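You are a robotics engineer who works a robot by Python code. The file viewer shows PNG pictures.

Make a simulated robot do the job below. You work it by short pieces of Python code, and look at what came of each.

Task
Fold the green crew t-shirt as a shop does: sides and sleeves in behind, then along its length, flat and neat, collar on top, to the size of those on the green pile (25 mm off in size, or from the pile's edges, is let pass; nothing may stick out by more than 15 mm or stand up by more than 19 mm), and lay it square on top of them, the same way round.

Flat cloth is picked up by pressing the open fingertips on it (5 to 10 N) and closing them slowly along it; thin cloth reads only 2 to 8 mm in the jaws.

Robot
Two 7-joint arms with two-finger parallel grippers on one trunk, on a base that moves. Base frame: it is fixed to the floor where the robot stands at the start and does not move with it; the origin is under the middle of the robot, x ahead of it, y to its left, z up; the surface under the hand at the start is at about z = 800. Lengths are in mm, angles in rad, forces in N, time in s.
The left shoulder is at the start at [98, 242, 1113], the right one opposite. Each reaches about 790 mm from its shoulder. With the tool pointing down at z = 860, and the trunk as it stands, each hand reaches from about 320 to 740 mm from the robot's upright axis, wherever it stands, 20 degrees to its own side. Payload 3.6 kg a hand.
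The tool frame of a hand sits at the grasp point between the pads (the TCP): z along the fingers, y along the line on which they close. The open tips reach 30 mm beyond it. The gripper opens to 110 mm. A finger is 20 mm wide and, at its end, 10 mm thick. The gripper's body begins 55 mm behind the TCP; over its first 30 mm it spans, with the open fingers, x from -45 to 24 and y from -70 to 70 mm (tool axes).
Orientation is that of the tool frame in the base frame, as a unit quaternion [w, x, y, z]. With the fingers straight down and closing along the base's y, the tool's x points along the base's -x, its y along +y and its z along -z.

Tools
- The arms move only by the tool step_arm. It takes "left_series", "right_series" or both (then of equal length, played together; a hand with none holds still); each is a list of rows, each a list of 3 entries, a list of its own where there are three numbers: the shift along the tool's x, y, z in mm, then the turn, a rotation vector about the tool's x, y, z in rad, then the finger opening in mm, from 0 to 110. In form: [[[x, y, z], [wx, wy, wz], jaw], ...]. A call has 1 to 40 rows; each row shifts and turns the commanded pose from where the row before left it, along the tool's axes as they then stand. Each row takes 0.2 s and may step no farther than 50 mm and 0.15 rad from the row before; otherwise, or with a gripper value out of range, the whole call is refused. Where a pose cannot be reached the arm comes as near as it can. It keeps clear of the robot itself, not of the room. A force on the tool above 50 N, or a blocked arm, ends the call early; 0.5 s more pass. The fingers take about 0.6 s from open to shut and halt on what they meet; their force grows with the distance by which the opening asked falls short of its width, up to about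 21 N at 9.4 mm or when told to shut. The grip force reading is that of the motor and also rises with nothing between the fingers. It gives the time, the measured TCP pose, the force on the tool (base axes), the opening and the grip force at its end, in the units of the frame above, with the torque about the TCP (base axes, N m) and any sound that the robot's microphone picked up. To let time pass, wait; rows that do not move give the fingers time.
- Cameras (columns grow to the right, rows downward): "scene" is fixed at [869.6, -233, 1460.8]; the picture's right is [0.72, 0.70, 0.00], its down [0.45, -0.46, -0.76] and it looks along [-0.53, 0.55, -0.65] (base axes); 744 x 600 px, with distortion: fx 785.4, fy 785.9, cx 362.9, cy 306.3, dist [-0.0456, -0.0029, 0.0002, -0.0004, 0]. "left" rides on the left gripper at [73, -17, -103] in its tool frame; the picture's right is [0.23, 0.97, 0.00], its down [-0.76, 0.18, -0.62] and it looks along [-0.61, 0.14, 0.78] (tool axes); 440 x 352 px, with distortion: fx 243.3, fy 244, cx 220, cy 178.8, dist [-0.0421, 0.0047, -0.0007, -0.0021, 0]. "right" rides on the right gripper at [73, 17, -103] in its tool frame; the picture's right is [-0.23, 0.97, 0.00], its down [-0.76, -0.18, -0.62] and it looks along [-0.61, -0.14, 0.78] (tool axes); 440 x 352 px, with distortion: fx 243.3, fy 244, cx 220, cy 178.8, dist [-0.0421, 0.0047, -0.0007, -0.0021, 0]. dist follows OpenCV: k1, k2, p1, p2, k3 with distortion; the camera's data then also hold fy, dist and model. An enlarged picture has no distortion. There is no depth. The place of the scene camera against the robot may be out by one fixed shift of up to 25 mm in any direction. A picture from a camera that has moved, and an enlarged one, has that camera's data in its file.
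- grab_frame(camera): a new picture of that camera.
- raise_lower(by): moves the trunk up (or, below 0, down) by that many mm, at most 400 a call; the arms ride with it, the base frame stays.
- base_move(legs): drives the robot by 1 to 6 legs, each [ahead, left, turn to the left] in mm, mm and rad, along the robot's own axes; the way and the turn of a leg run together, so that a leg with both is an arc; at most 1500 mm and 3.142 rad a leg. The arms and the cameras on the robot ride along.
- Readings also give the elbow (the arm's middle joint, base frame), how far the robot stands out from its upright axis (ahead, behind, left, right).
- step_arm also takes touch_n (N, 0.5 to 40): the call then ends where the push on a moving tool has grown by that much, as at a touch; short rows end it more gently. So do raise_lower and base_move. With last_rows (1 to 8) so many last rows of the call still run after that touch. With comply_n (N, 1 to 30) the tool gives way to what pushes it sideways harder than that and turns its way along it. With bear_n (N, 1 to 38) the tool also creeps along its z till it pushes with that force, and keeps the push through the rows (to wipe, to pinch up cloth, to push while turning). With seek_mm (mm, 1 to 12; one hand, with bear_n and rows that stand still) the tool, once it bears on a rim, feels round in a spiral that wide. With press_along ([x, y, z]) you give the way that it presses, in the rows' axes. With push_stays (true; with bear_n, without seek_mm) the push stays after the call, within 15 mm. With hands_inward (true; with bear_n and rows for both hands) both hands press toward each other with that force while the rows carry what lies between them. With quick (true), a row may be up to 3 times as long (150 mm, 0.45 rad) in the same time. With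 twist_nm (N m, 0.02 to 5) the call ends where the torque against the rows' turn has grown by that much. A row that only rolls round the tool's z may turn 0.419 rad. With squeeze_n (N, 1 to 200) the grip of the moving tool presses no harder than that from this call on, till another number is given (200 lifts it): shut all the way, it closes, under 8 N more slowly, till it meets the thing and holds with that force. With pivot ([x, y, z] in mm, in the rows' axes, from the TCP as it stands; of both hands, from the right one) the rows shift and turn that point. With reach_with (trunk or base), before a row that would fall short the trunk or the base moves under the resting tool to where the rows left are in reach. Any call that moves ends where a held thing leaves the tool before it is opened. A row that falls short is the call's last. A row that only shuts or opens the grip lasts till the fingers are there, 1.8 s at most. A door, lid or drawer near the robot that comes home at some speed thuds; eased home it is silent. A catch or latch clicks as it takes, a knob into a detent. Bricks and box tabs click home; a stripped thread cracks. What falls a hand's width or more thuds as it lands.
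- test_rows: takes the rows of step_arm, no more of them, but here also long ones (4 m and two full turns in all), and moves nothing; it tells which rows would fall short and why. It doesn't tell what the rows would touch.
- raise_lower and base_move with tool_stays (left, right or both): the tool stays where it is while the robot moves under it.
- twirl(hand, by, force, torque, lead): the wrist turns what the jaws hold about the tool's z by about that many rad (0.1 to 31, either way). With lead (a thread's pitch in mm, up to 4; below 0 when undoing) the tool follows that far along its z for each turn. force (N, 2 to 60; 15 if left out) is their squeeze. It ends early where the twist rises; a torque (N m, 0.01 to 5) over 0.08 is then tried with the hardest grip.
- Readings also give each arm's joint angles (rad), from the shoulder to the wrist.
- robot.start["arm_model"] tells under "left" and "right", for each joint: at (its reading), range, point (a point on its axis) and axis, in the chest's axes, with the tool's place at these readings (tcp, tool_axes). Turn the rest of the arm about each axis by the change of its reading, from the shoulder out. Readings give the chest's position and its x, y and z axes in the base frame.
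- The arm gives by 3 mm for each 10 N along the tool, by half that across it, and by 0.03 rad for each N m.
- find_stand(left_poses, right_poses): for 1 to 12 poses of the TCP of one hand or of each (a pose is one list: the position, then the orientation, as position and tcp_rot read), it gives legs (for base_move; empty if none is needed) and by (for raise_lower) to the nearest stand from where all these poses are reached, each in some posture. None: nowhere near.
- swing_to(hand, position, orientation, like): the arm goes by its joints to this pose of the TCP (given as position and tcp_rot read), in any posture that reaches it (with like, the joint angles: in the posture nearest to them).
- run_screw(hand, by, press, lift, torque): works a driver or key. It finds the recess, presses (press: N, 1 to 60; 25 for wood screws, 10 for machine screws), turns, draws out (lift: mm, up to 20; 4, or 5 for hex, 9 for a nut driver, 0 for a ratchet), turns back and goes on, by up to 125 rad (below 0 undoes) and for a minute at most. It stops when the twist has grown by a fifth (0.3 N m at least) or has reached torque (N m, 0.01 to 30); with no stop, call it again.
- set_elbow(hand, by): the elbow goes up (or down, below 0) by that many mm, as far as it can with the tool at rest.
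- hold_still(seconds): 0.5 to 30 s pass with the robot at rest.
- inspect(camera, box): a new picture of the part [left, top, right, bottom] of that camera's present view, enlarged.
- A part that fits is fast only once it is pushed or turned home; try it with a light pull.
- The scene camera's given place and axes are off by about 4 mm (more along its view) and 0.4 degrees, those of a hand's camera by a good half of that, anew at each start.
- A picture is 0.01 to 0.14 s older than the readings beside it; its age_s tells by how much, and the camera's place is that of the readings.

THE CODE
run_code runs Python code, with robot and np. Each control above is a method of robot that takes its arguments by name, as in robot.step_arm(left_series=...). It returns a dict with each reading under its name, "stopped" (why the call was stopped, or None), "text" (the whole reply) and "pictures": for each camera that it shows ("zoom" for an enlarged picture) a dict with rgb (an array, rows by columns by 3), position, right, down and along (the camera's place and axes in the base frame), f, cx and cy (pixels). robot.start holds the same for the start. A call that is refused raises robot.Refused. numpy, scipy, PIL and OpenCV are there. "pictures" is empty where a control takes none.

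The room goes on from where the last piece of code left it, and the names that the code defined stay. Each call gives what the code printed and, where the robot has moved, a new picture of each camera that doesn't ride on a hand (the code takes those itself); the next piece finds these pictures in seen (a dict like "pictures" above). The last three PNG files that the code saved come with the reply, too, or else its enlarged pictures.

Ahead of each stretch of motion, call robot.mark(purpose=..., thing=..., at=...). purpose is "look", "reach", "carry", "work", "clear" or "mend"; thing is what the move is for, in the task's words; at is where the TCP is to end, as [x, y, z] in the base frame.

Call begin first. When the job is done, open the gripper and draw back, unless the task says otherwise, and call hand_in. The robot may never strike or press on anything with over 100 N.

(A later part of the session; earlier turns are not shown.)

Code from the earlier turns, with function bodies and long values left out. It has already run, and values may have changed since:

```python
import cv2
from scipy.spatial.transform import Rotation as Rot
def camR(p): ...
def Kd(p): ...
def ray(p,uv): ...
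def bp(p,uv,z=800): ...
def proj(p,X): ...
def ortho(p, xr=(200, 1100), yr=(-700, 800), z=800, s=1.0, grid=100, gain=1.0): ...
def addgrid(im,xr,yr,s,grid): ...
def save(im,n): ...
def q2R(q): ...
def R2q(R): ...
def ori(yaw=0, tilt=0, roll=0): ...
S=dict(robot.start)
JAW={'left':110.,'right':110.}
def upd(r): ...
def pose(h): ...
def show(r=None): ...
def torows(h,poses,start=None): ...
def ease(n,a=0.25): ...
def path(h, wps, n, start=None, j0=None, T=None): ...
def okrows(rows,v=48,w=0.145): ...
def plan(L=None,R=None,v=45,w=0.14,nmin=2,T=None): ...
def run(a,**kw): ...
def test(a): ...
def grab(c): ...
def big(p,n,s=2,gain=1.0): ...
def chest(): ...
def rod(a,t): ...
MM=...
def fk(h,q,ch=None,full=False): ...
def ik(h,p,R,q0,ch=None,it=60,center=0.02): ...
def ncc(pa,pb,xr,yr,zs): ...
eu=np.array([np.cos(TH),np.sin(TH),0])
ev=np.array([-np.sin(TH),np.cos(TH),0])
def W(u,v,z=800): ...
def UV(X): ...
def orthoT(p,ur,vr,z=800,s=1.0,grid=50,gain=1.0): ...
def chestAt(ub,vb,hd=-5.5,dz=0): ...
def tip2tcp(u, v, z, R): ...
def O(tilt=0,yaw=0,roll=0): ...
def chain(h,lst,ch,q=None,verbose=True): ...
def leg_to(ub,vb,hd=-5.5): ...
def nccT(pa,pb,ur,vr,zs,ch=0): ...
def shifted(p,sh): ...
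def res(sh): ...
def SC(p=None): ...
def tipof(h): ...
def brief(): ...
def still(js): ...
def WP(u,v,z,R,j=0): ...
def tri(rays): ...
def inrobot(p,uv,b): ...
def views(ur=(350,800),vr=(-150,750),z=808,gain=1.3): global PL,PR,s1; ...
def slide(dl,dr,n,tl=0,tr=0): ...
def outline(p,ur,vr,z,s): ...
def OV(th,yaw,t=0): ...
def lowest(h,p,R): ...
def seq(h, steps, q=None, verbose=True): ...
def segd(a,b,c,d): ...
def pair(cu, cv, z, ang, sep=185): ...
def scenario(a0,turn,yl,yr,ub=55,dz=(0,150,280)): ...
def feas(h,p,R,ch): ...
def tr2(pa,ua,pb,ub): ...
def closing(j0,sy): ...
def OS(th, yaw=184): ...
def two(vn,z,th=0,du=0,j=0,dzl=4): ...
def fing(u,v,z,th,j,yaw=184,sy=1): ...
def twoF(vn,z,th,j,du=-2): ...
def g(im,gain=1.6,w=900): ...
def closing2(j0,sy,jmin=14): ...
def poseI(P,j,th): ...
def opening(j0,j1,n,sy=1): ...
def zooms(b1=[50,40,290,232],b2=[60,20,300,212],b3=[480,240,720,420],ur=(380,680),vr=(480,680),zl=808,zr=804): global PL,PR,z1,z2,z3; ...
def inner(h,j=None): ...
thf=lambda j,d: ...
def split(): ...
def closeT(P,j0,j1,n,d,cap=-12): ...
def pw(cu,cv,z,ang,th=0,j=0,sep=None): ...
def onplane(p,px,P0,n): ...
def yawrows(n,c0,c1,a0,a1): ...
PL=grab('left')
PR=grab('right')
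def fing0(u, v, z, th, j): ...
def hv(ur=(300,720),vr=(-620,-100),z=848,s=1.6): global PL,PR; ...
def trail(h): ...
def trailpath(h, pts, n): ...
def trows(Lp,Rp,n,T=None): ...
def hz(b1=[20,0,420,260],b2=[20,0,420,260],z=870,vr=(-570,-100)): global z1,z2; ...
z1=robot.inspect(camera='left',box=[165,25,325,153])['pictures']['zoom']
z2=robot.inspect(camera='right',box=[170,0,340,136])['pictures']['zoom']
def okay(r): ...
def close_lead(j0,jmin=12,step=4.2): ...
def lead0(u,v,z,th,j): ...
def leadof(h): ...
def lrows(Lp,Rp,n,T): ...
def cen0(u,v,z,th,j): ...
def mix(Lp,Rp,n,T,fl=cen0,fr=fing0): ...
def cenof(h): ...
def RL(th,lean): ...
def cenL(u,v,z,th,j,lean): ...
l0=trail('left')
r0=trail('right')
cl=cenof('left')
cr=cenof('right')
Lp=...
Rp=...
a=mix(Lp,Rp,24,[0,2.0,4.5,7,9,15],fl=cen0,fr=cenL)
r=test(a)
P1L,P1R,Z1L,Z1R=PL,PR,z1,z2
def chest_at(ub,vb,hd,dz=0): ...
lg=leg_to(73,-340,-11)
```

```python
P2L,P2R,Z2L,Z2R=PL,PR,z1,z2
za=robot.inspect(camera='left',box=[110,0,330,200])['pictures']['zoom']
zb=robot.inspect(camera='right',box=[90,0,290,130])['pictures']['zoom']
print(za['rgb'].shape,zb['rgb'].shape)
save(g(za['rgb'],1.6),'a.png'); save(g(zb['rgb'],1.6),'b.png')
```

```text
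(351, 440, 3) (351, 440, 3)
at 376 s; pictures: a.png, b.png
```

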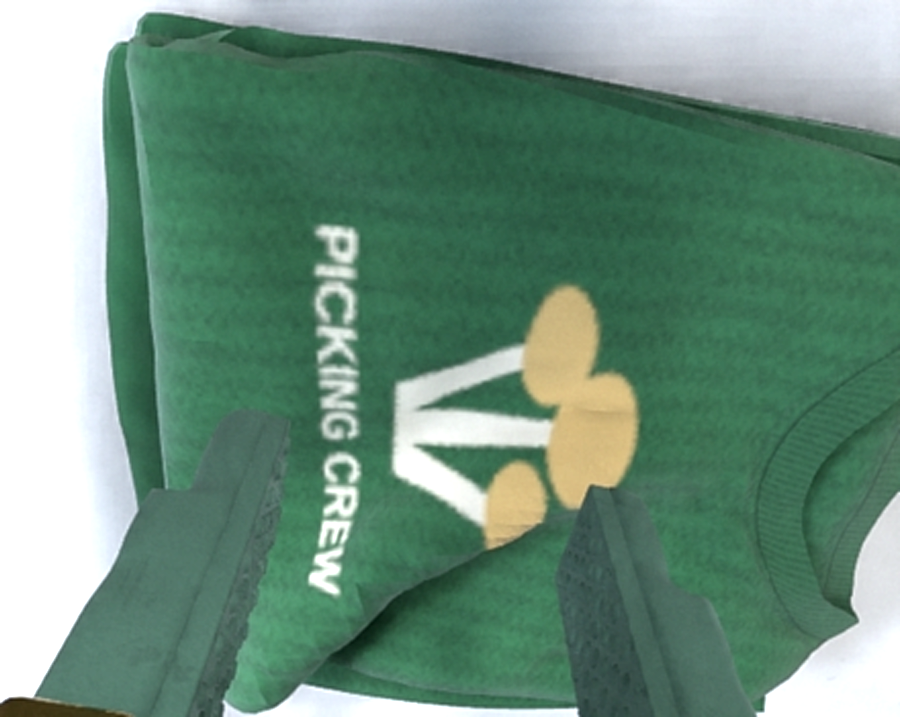

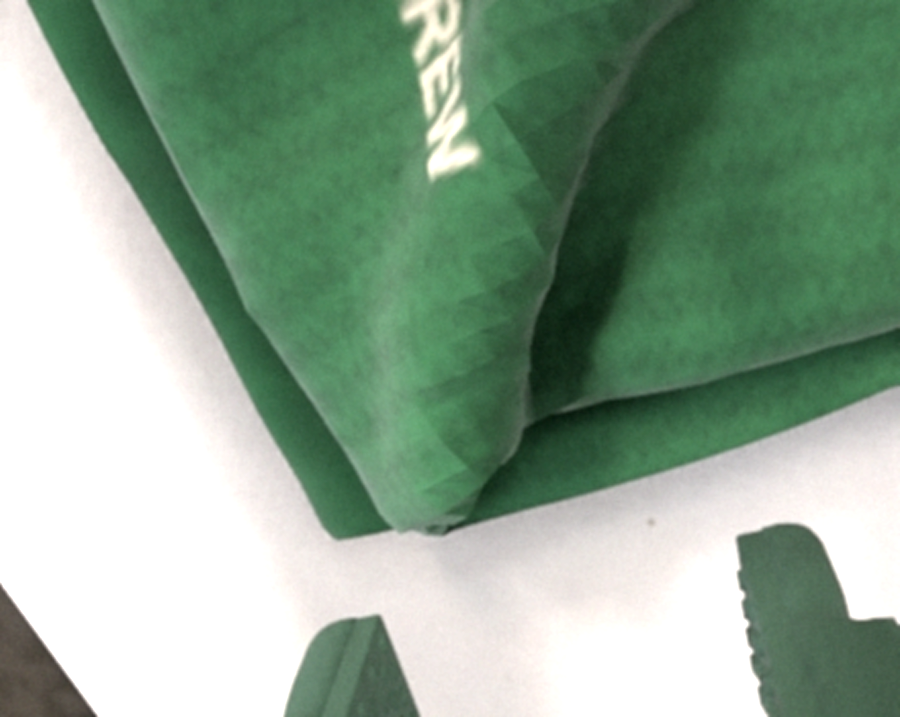

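```python
def sweep(pa,pb,ur=(350,660),vr=(-530,-150),zs=np.arange(835,925,2.0),s=1.0,win=21):
    us=np.arange(ur[1],ur[0],-1/s); vs=np.arange(vr[1],vr[0],-1/s)
    U,V=np.meshgrid(us,vs,indexing='ij'); sc=[]
    def samp(p,z):
        X=U.ravel()[:,None]*eu+V.ravel()[:,None]*ev+np.array([0,0,z])
        uv=proj(p,X).astype(np.float32); gr=np.log(p['rgb'][...,1].astype(np.float32)+10)
        H,Wd=gr.shape; ok=((uv[:,0]>1)&(uv[:,0]<Wd-2)&(uv[:,1]>1)&(uv[:,1]<H-2)).reshape(U.shape)
        im=cv2.remap(gr,uv[:,0].reshape(U.shape),uv[:,1].reshape(U.shape),cv2.INTER_LINEAR,borderMode=cv2.BORDER_REPLICATE)
        im=cv2.GaussianBlur(im,(0,0),1.2)-cv2.GaussianBlur(im,(0,0),5)
        return im,ok
    B=lambda x: cv2.GaussianBlur(x,(0,0),win/3)
    for z in zs:
        A,oa=samp(pa,z); C,ob=samp(pb,z)
        n=B(A*C)/np.sqrt(B(A*A)*B(C*C)+1e-12); n[~(oa&ob)]=-1; sc.append(n)
    sc=np.array(sc); k=sc.argmax(0)
    return us,vs,zs[k],sc.max(0)
def showH(res,thr=0.5,lo=850,hi=915):
    us,vs,Z,C=res
    im=cv2.applyColorMap(np.clip((Z-lo)/(hi-lo)*255,0,255).astype(np.uint8),cv2.COLORMAP_JET)[...,::-1].copy(); im[C<thr]=0
    im=cv2.resize(im,None,fx=2,fy=2,interpolation=cv2.INTER_NEAREST)
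    return addgrid(im,(us[-1]-1,us[0]),(vs[-1]-1,vs[0]),2,50)
def tabH(res,thr=0.5,du=20,dv=20):
    us,vs,Z,C=res; print('    ',' '.join('%5d'%v for v in vs[10::dv]))
    for i in range(10,len(us),du):
        print('%4d'%us[i],' '.join(('%5d'%Z[i,j] if C[i,j]>thr else '    .') for j in range(10,len(vs),dv)))
r1=sweep(za,Z1L); r2=sweep(zb,Z1R); r3=sweep(za,zb)
save(np.hstack([showH(r1),showH(r2)]),'a.png'); tabH(r1); tabH(r2); tabH(r3)
```

```text
-160  -180  -200  -220  -240  -260  -280  -300  -320  -340  -360  -380  -400  -420  -440  -460  -480  -500  -520
 650     .     .     .     .     .     .     .     .   863   857   855   855   875   873     .     .   861     .     .
 630     .   863     .     .     .   847     .     .   871   871   873   893   887   881     .     .     .     .     .
 610   867   865   863     .     .     .     .     .   885   887   895   895   891   897   913     .     .     .     .
 590   861   865   869     .     .     .     .     .     .   895   917   919   887     .   911     .   875     .     .
 570   859   861     .     .     .     .     .     .     .   893   879   879   909   923   911     .   835     .     .
 550   849     .   875   835     .     .     .     .     .   885     .     .     .   917     .     .     .     .     .
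 530   851   853   877     .     .     .     .     .     .   895   903     .   893   893     .     .     .     .     .
 510     .     .     .   837     .   879   881     .   887   901   909   909   885   883   883     .     .     .     .
 490     .     .   873   879   879   883   887   895     .   903   899   885   883   885   887     .     .     .     .
 470     .     .   881   881   879   879   885   891   889   885   883   881   887   889     .     .     .     .     .
 450     .     .   837   885   881   879   879   887   887   887   887   887   889   891     .     .     .     .     .
 430     .     .     .   885   883   881   881   883   889   891   891   891   889   891     .     .     .     .     .
 410     .     .     .   837   881   883   885   885   887   891   889   887   885   885     .     .     .     .     .
 390     .     .     .   839   881   883   883   883   883   883   887     .     .     .     .     .     .     .     .
 370     .     .     .     .   867   885     .     .     .     .     .     .     .     .     .     .     .     .     .
      -160  -180  -200  -220  -240  -260  -280  -300  -320  -340  -360  -380  -400  -420  -440  -460  -480  -500  -520
 650     .     .     .     .     .     .     .     .     .   873   871   867   851   835   839   835   859   845     .
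 630     .     .     .     .     .     .     .     .     .   913   893   871   861   861   883     .   877   869     .
 610     .     .     .     .     .     .     .     .   835   875   869   871   877   873   887     .     .   867   865
 590     .     .     .     .     .     .     .     .     .   887     .   881   881   885     .     .     .     .     .
 570     .     .     .     .     .     .     .     .   873   877   877   877   889     .     .     .     .     .     .
 550     .     .     .     .     .     .     .     .   867   873   875   887     .   907     .     .     .     .     .
 530     .     .     .     .     .     .     .     .     .     .     .     .     .     .     .     .     .     .     .
 510     .     .     .     .     .     .     .     .     .     .     .     .     .     .     .     .     .     .     .
 490     .     .     .     .     .     .     .     .     .     .     .     .     .     .     .     .     .     .     .
 470     .     .     .     .     .     .     .     .     .     .     .     .     .     .     .     .     .     .     .
 450     .     .     .     .     .     .     .     .     .     .     .     .     .     .     .     .     .     .     .
 430     .     .     .     .     .     .     .     .     .     .     .     .     .     .     .     .     .     .     .
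 410     .     .     .     .     .     .     .     .     .     .     .     .     .     .     .     .     .     .     .
 390     .     .     .     .     .     .     .     .     .     .     .     .     .     .     .     .     .     .     .
 370     .     .     .     .     .     .     .     .     .     .     .     .     .     .     .     .     .     .     .
      -160  -180  -200  -220  -240  -260  -280  -300  -320  -340  -360  -380  -400  -420  -440  -460  -480  -500  -520
 650     .     .     .     .     .     .     .     .     .     .     .     .     .   877     .     .     .     .     .
 630     .     .     .     .     .     .     .     .     .   885   885   883   883   881     .     .     .     .     .
 610     .     .     .     .     .     .     .     .     .   899     .     .     .     .   903     .     .     .     .
 590     .     .     .     .     .     .     .     .     .   873   903   901   899   907     .     .     .     .     .
 570     .     .     .     .     .     .     .     .     .   895   895   889     .   911     .     .     .     .     .
 550     .     .     .     .     .     .     .     .     .   889   889   905     .   921     .     .     .     .   897
 530     .     .     .     .     .     .     .     .     .     .     .     .     .   881   879     .     .     .   913
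 510     .     .     .     .     .     .     .     .     .     .     .     .     .     .     .     .     .     .     .
 490     .     .     .     .     .     .     .     .     .     .     .     .     .     .     .     .     .     .     .
 470     .     .     .     .     .     .     .     .     .     .     .     .     .     .     .     .     .     .     .
 450     .     .     .     .     .     .     .     .     .     .     .     .     .     .     .     .     .     .     .
 430     .     .     .     .     .     .     .     .     .     .     .     .     .     .     .     .     .     .     .
 410     .     .     .     .     .     .     .     .     .     .     .     .     .     .     .     .     .     .     .
 390     .     .     .     .     .     .     .     .     .     .     .     .     .     .     .     .     .     .     .
 370     .     .     .     .     .     .     .     .     .     .     .     .     .     .     .     .     .     .     .
at 376 s; pictures: a.png
```

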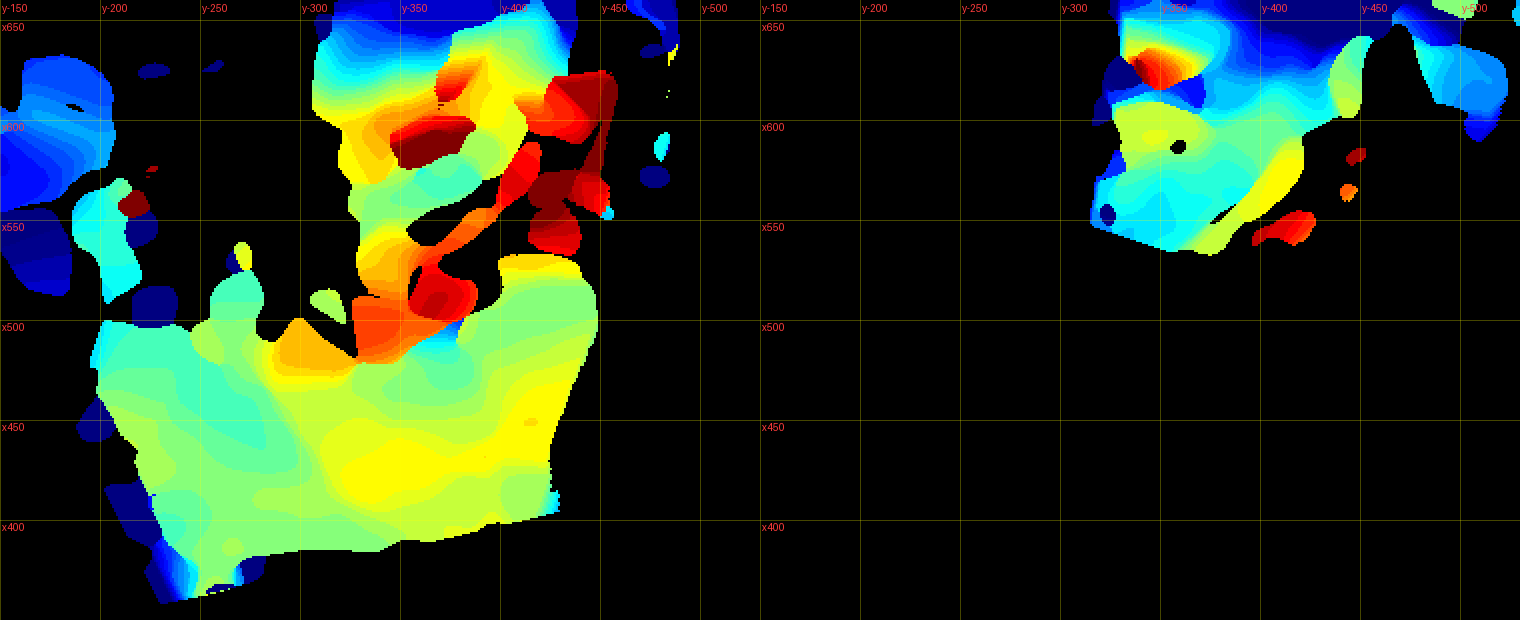

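```python
print(leadof('left'),leadof('right'))
def go(Lg,Rg,n,fl=lead0,fr=lead0):
    # straight, eased move from the present pose to goal poses (given through pose makers), any start orientation
    a={}
    for h,G,fn in (('left',Lg,fl),('right',Rg,fr)):
        if G is None: continue
        p0,R0=pose(h); p1,R1,j1=fn(*G); w=(R0.inv()*R1).as_rotvec(); j0=JAW[h]
        a[h+'_series']=torows(h,[(p0+(p1-p0)*s,R0*Rot.from_rotvec(w*s),j0+(j1-j0)*s) for s in ease(n)])
    return a
a=go((414,-463,940,0,40),(599,-460,940,0,40),8)
r=test(a)
if okay(r):
    robot.mark(purpose='reach',thing='green crew t-shirt',at=[float(x) for x in lead0(414,-463,856,0,40)[0]])
    run(a); brief(); hz([0,0,440,352],[0,0,440,352],z=870,vr=(-600,-250))
```

```text
[ 417.  -358.6 1069.8] [ 595.9 -377.4 1049.8]
every row is in reach
left tip [ 414.2 -488.9  940.4] F [0.0, 0.0, 0.4] w 39.8 g 0.0 q [ 1.78 -0.19 -1.86  1.55  2.11 -1.51  2.24]
right tip [ 598.6 -486.7  939.8] F [0.0, -0.1, 0.5] w 41.3 g 0.0 q [ 1.71  0.37 -1.82  1.4  -1.98  1.59 -2.68]
t 378.5 stopped None ["left joints allow a turn about the tool's z of: [5.76, -1.047]", "right joints allow a turn about the tool's z of: [6.109, -0.349]"]
cams [ 340.  -505.8 1072.7] [ 525.4 -469.3 1072.9]
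at 379 s; pictures: scene, a.png, b.png, c.png
```

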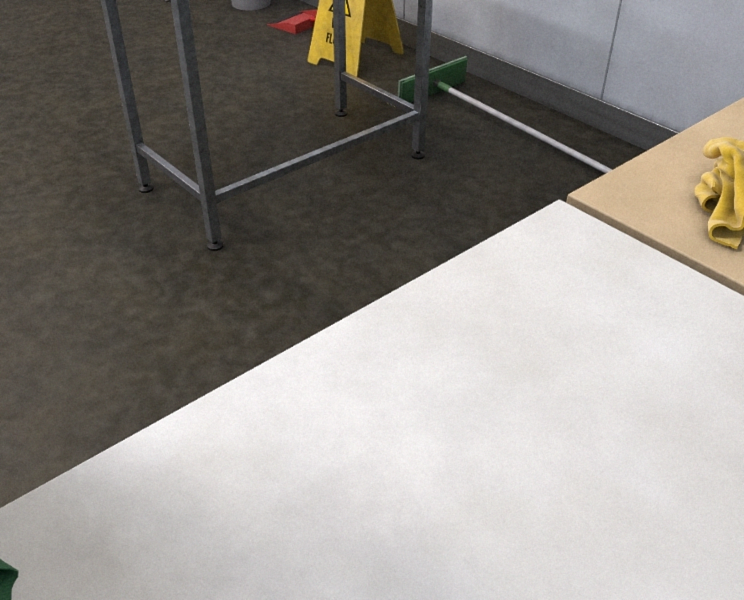

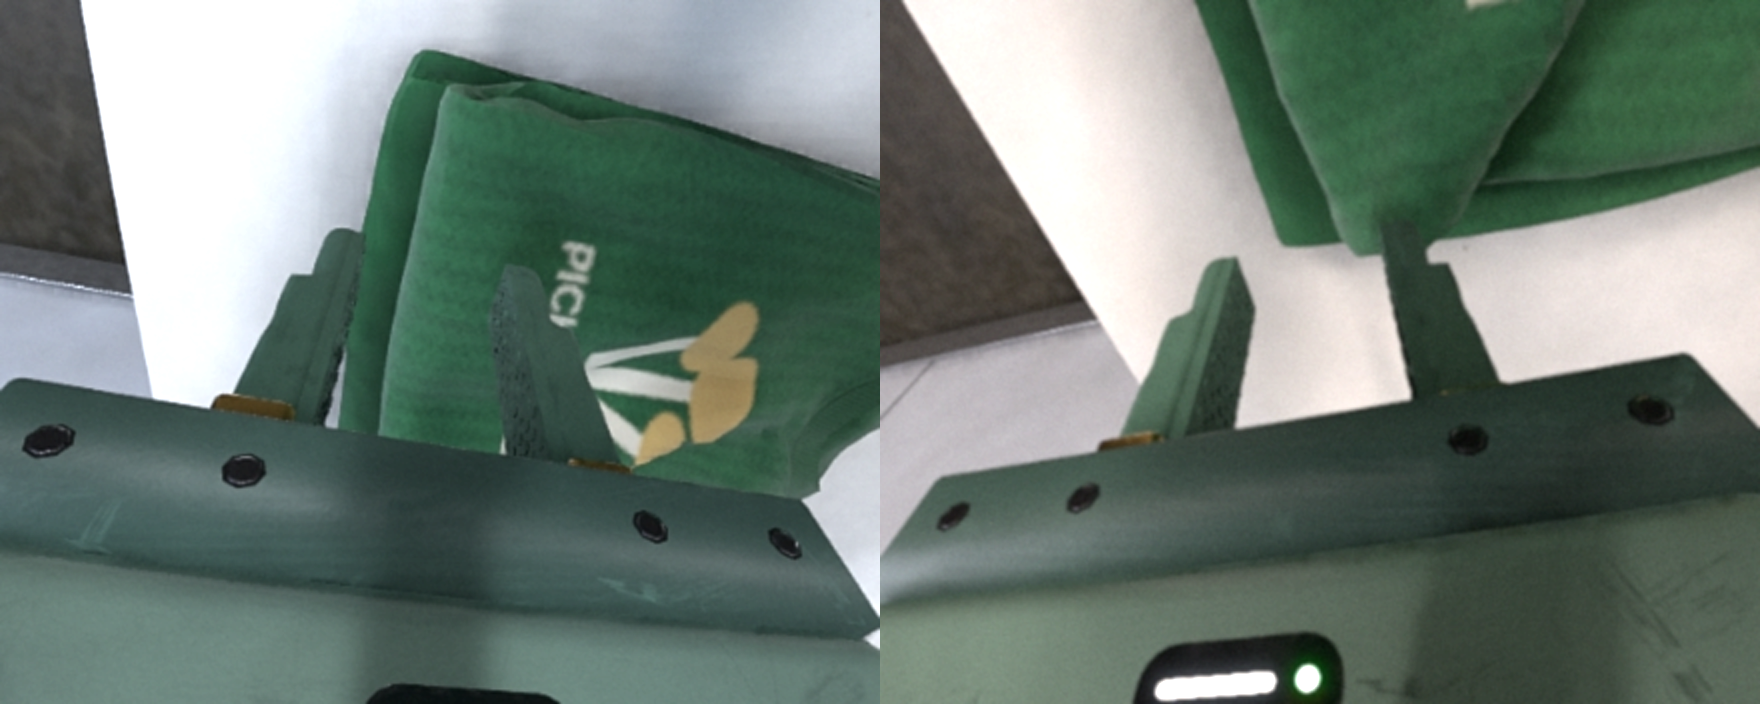

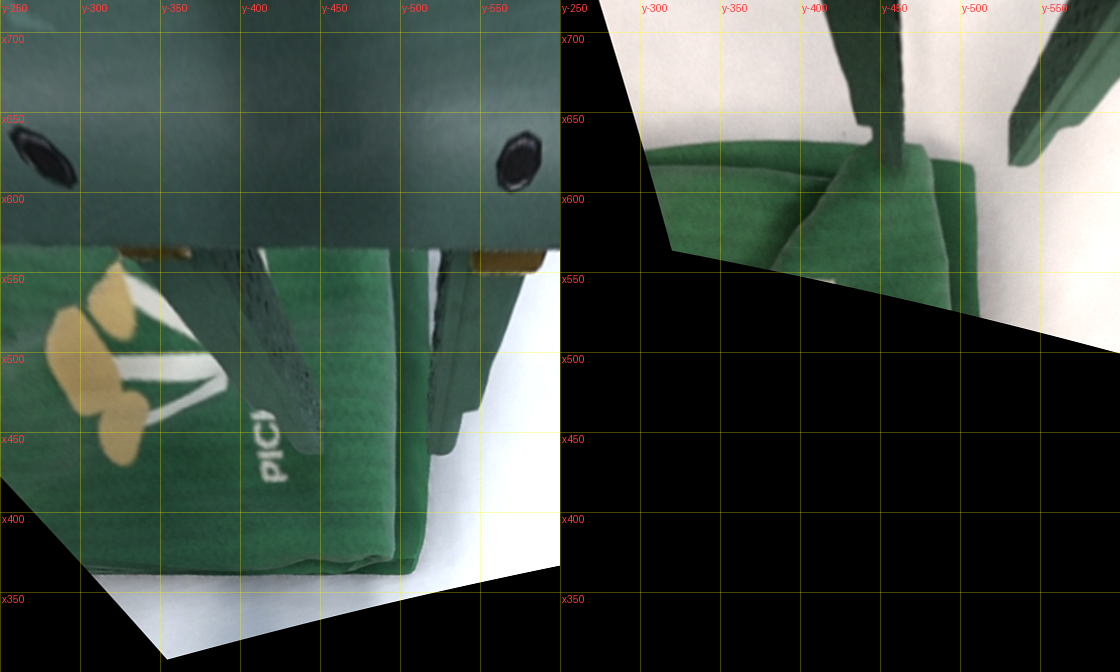

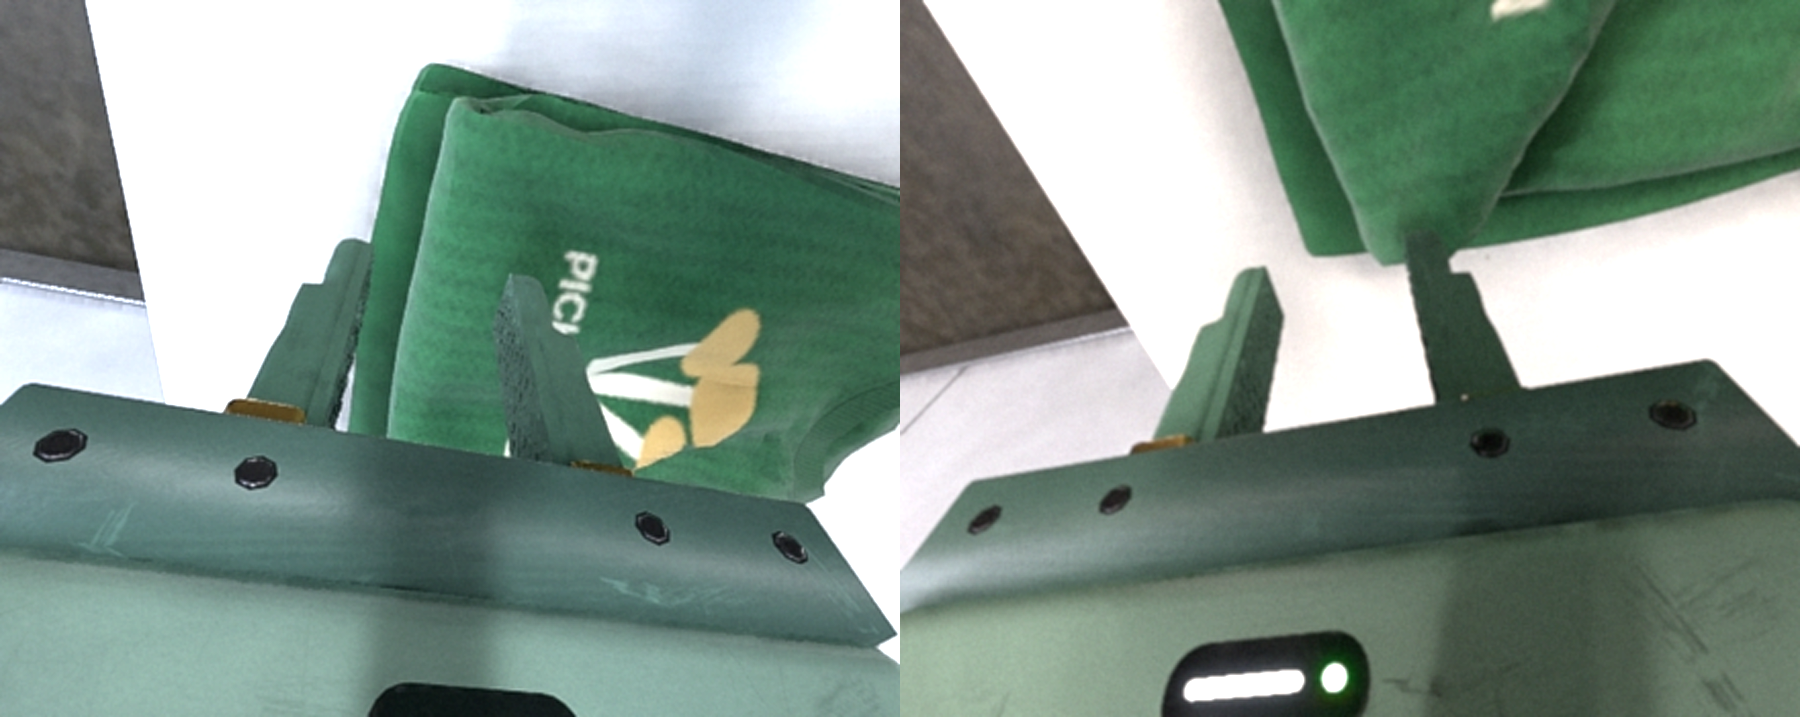

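```python
a=go((414,-463,857,0,40),(599,-459,852,0,40),8)
for h in a: a[h]+= [[[0,0,0],[0,0,0],40.0]]*2
r=test(a)
if okay(r):
    run(a); brief(); print(leadof('left'),leadof('right')); hz([0,0,440,352],[0,0,440,352],z=870,vr=(-600,-250))
```

```text
every row is in reach
left tip [ 414.1 -488.6  857.2] F [0.4, -0.1, 1.7] w 39.8 g 0.0 q [ 1.6  -0.22 -1.97  1.46  1.93 -1.4   2.19]
right tip [ 599.4 -482.9  852.2] F [-0.3, -0.1, 1.5] w 41.3 g 0.1 q [ 1.54  0.31 -1.85  1.27 -2.03  1.44 -2.65]
t 381.2 stopped None ["left joints allow a turn about the tool's z of: [5.236, -1.047]", "right joints allow a turn about the tool's z of: [5.934, -0.349]"]
[ 414.  -463.7  857.2] [ 599.4 -457.3  852.3]
cams [ 340.3 -505.4  989.6] [ 526.6 -465.9  985.4]
at 381 s; pictures: scene, a.png, b.png, c.png
```

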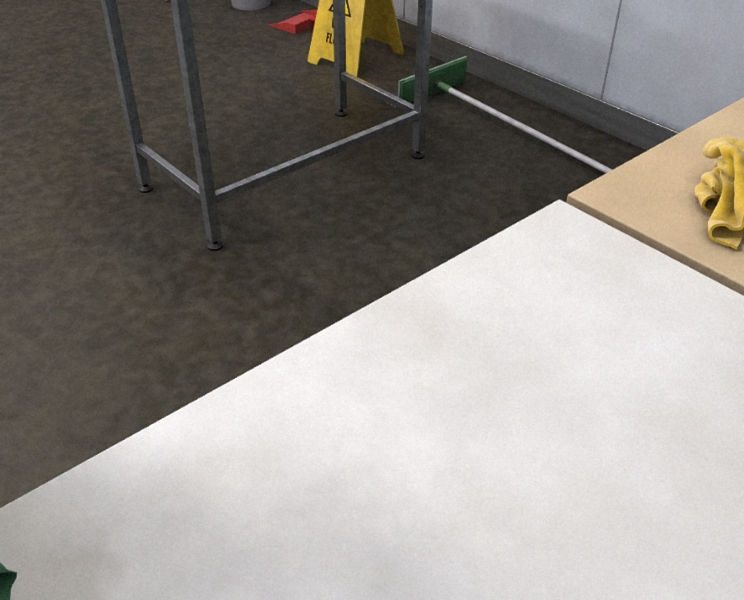

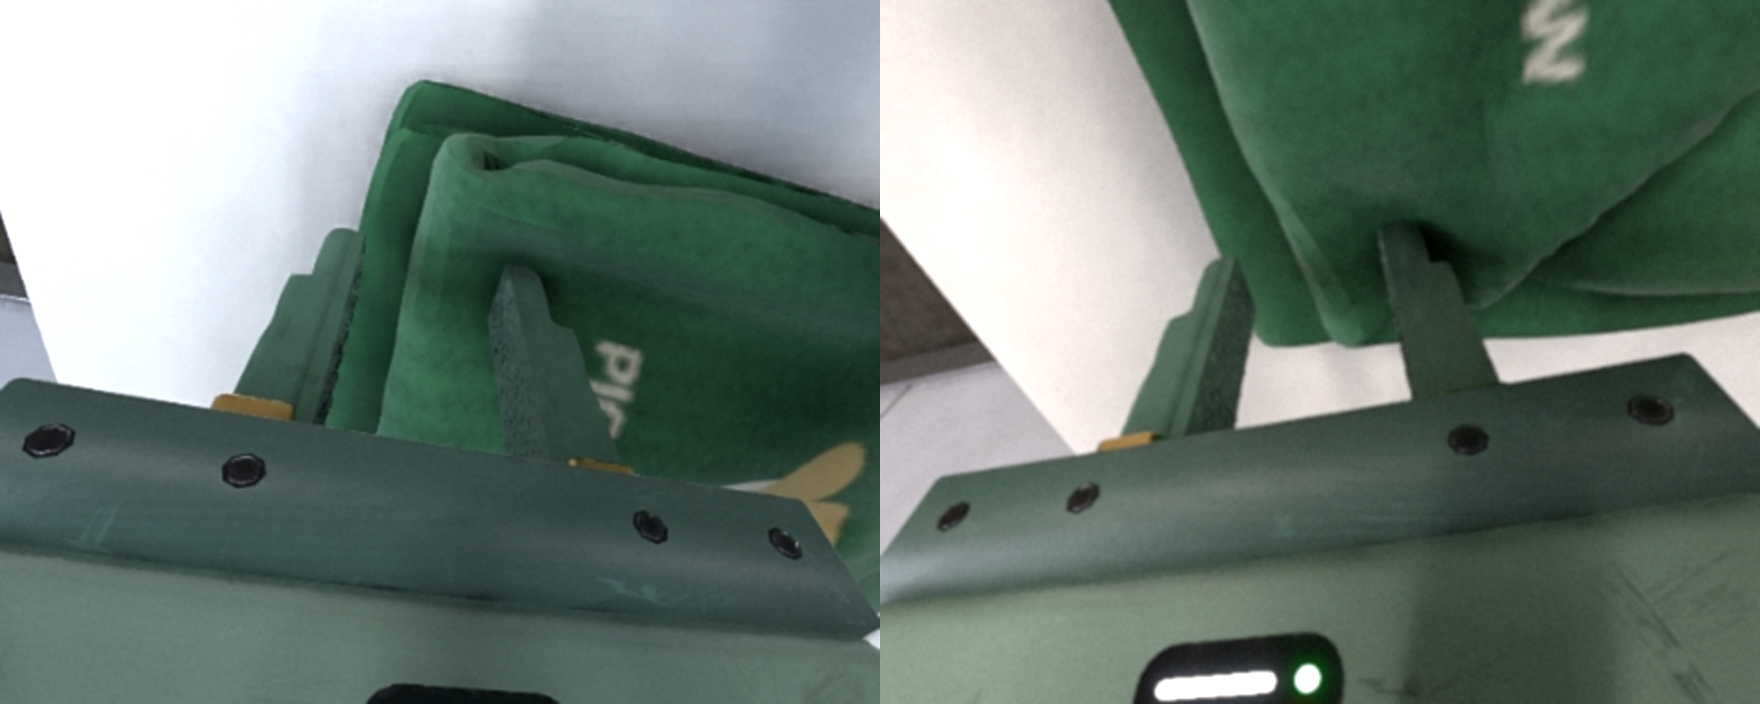

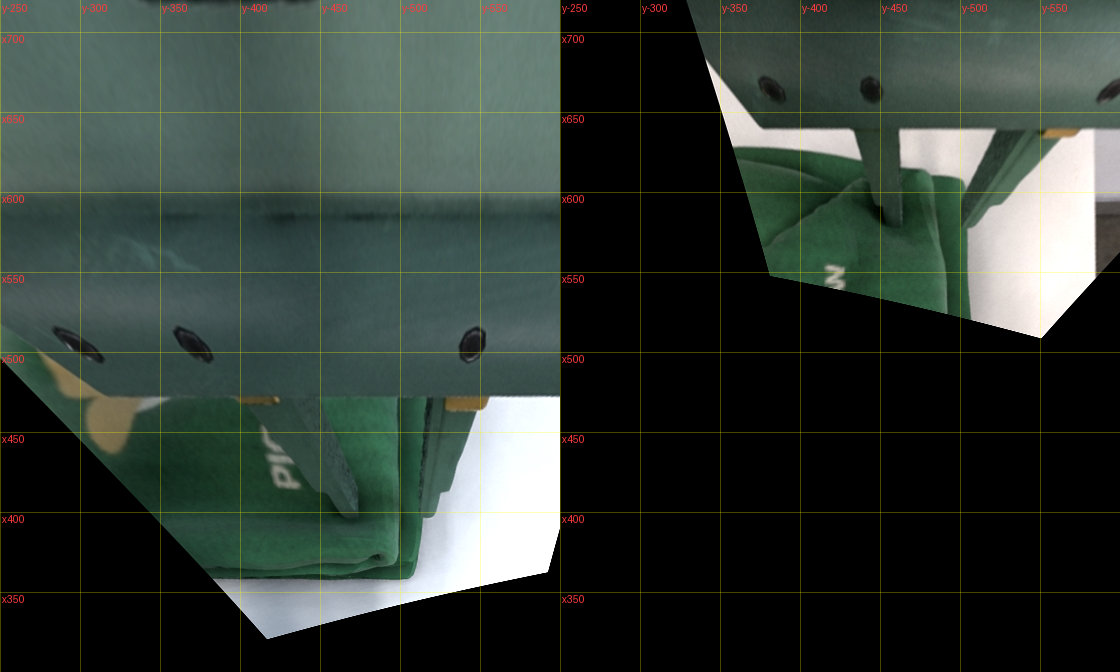

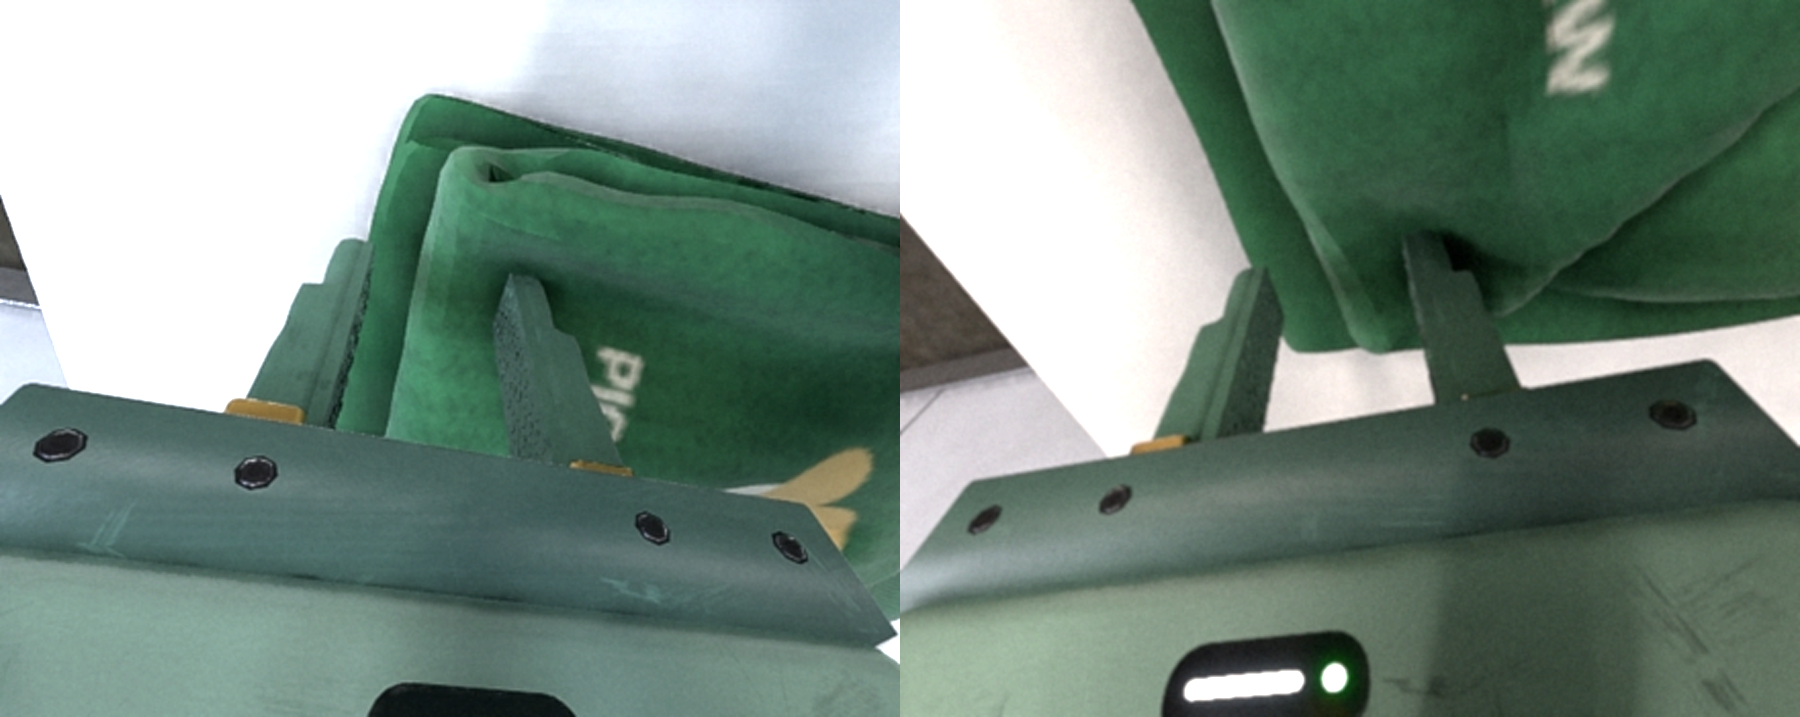

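```python
rows=close_lead(40); print(rows)
robot.mark(purpose='carry',thing='green crew t-shirt',at=[float(x) for x in W(418,-498,896)])
run({'left_series':rows,'right_series':rows}); brief(); print(cenof('left'),cenof('right'))
hz([0,0,440,352],[0,0,440,352],z=870,vr=(-600,-250))
```

```text
[[[0, 2.1000000000000014, 0], [0, 0, 0], 35.8], [[0, 2.0999999999999996, 0], [0, 0, 0], 31.599999999999998], [[0, 2.0999999999999996, 0], [0, 0, 0], 27.4], [[0, 2.0999999999999996, 0], [0, 0, 0], 23.2], [[0, 2.0999999999999996, 0], [0, 0, 0], 19.0], [[0, 2.0999999999999996, 0], [0, 0, 0], 14.8], [[0, 1.4000000000000004, 0], [0, 0, 0], 0.0], [[0, 0.0, 0], [0, 0, 0], 0.0], [[0, 0.0, 0], [0, 0, 0], 0.0]]
left tip [ 413.9 -474.7  856.8] F [0.4, -0.8, 1.7] w 6.0 g 3.6 q [ 1.61 -0.18 -1.98  1.52  1.91 -1.39  2.21]
right tip [ 599.3 -469.7  852.3] F [-0.3, -0.4, 1.2] w 6.2 g 3.2 q [ 1.54  0.27 -1.85  1.25 -2.02  1.45 -2.64]
t 383.2 stopped None ["left joints allow a turn about the tool's z of: [5.236, -1.047]", "right joints allow a turn about the tool's z of: [5.934, -0.349]"]
[ 413.9 -474.7  856.8] [ 599.2 -469.7  852.3]
cams [ 340.2 -491.6  989.4] [ 526.9 -452.4  985.8]
at 384 s; pictures: scene, a.png, b.png, c.png
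```

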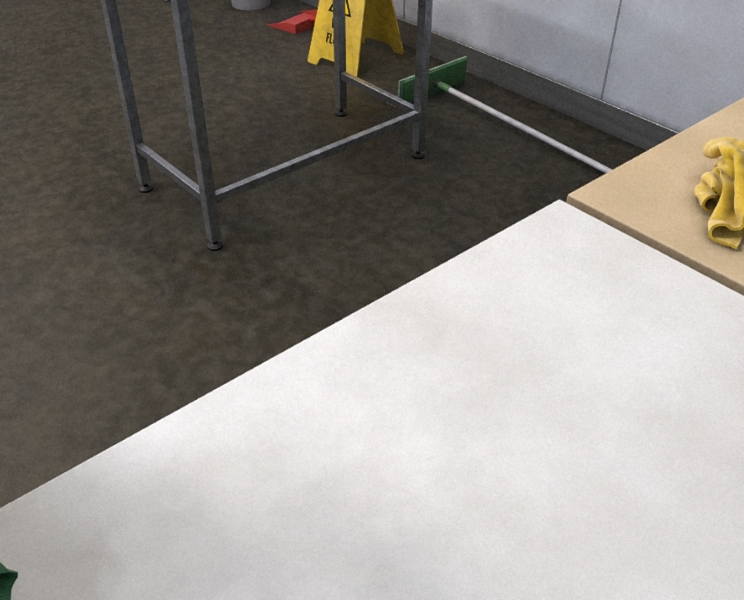

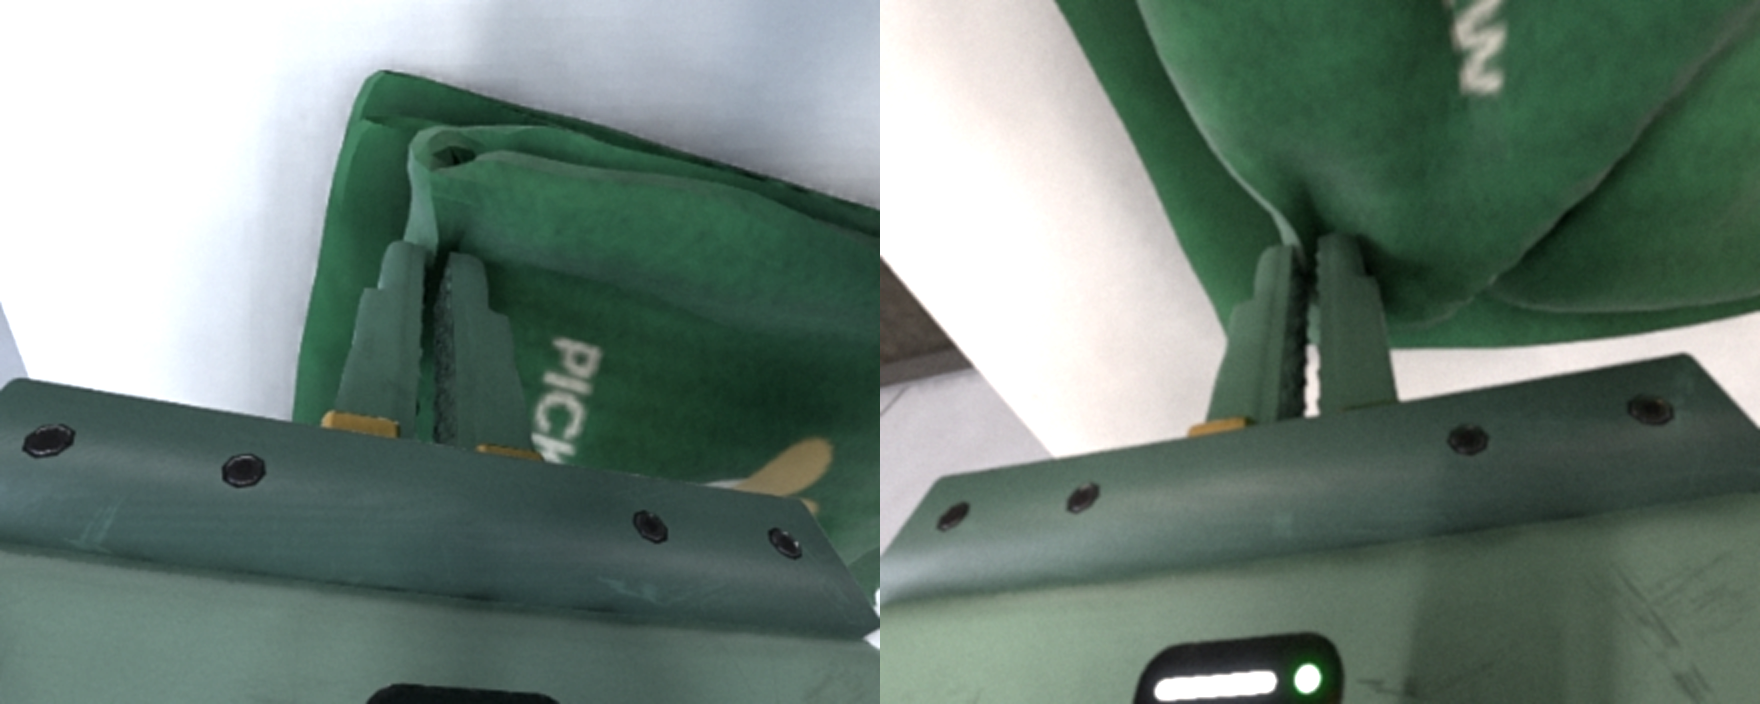

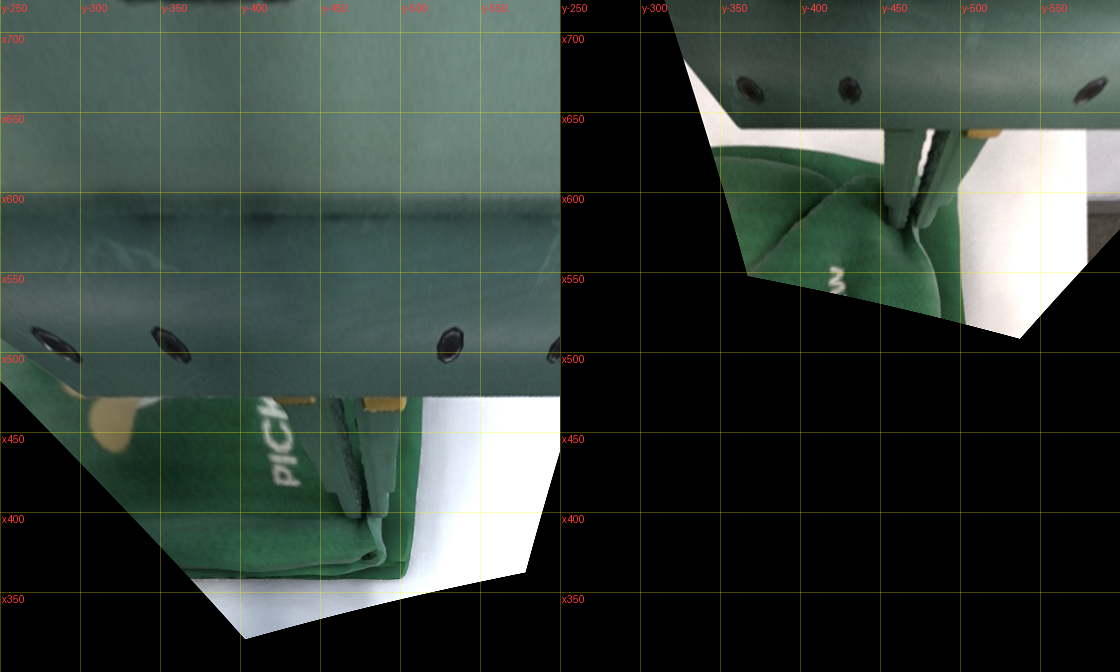

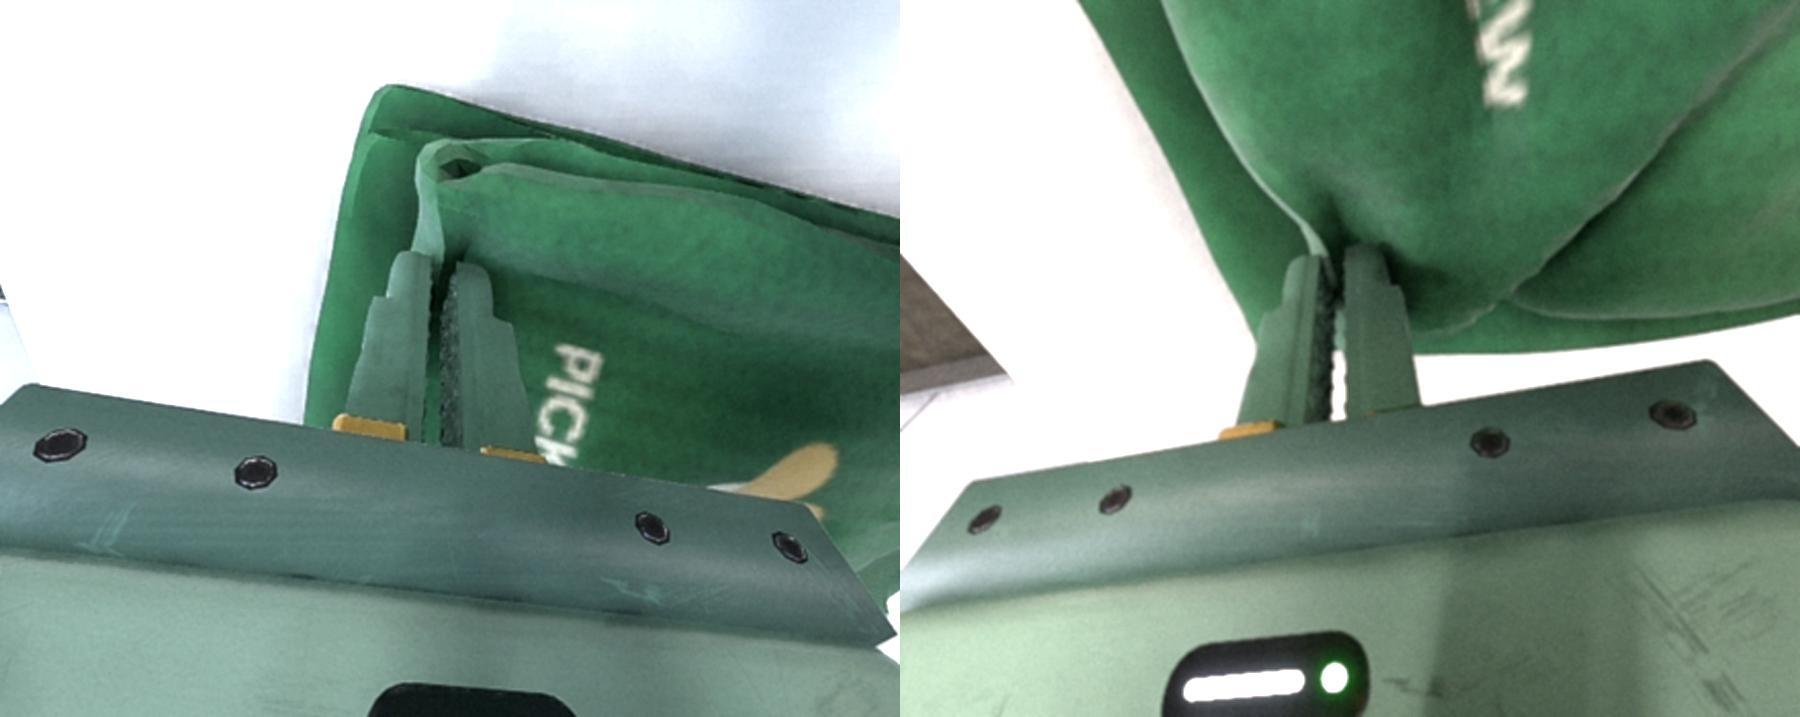

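```python
cl=cenof('left'); cr=cenof('right')
Lp=[(cl[0],cl[1],cl[2],0,0),(415,-481,866,3,0),(417,-499,868,8,0)]
Rp=[(cr[0],cr[1],cr[2],0,0),(601,-479,862,6,0),(608,-506,864,20,0)]
a=mix(Lp,Rp,11,[0,1,3],fl=cen0,fr=cen0)
r=test(a)
if okay(r):
    run(a); brief(); print(cenof('left'),cenof('right'))
    hz([0,0,440,352],[0,0,440,352],z=870,vr=(-600,-150))
```

```text
every row is in reach
left tip [ 417.3 -498.5  868.2] F [0.1, -0.2, 0.9] w 5.8 g 2.5 q [ 1.58 -0.34 -1.94  1.26  2.08 -1.63  2.2 ]
right tip [ 607.7 -505.4  863.7] F [-0.2, 0.8, 0.2] w 6.0 g 2.5 q [ 1.43  0.52 -1.66  1.28 -1.78  1.29 -2.91]
t 386.2 stopped None ["left joints allow a turn about the tool's z of: [5.411, -0.873]", "right joints allow a turn about the tool's z of: [6.283, 0.0]"]
[ 417.3 -498.5  868.2] [ 607.7 -505.4  863.7]
cams [ 343.2 -533.7  996.9] [ 535.1 -534.8  994.9]
at 387 s; pictures: scene, a.png, b.png, c.png
```

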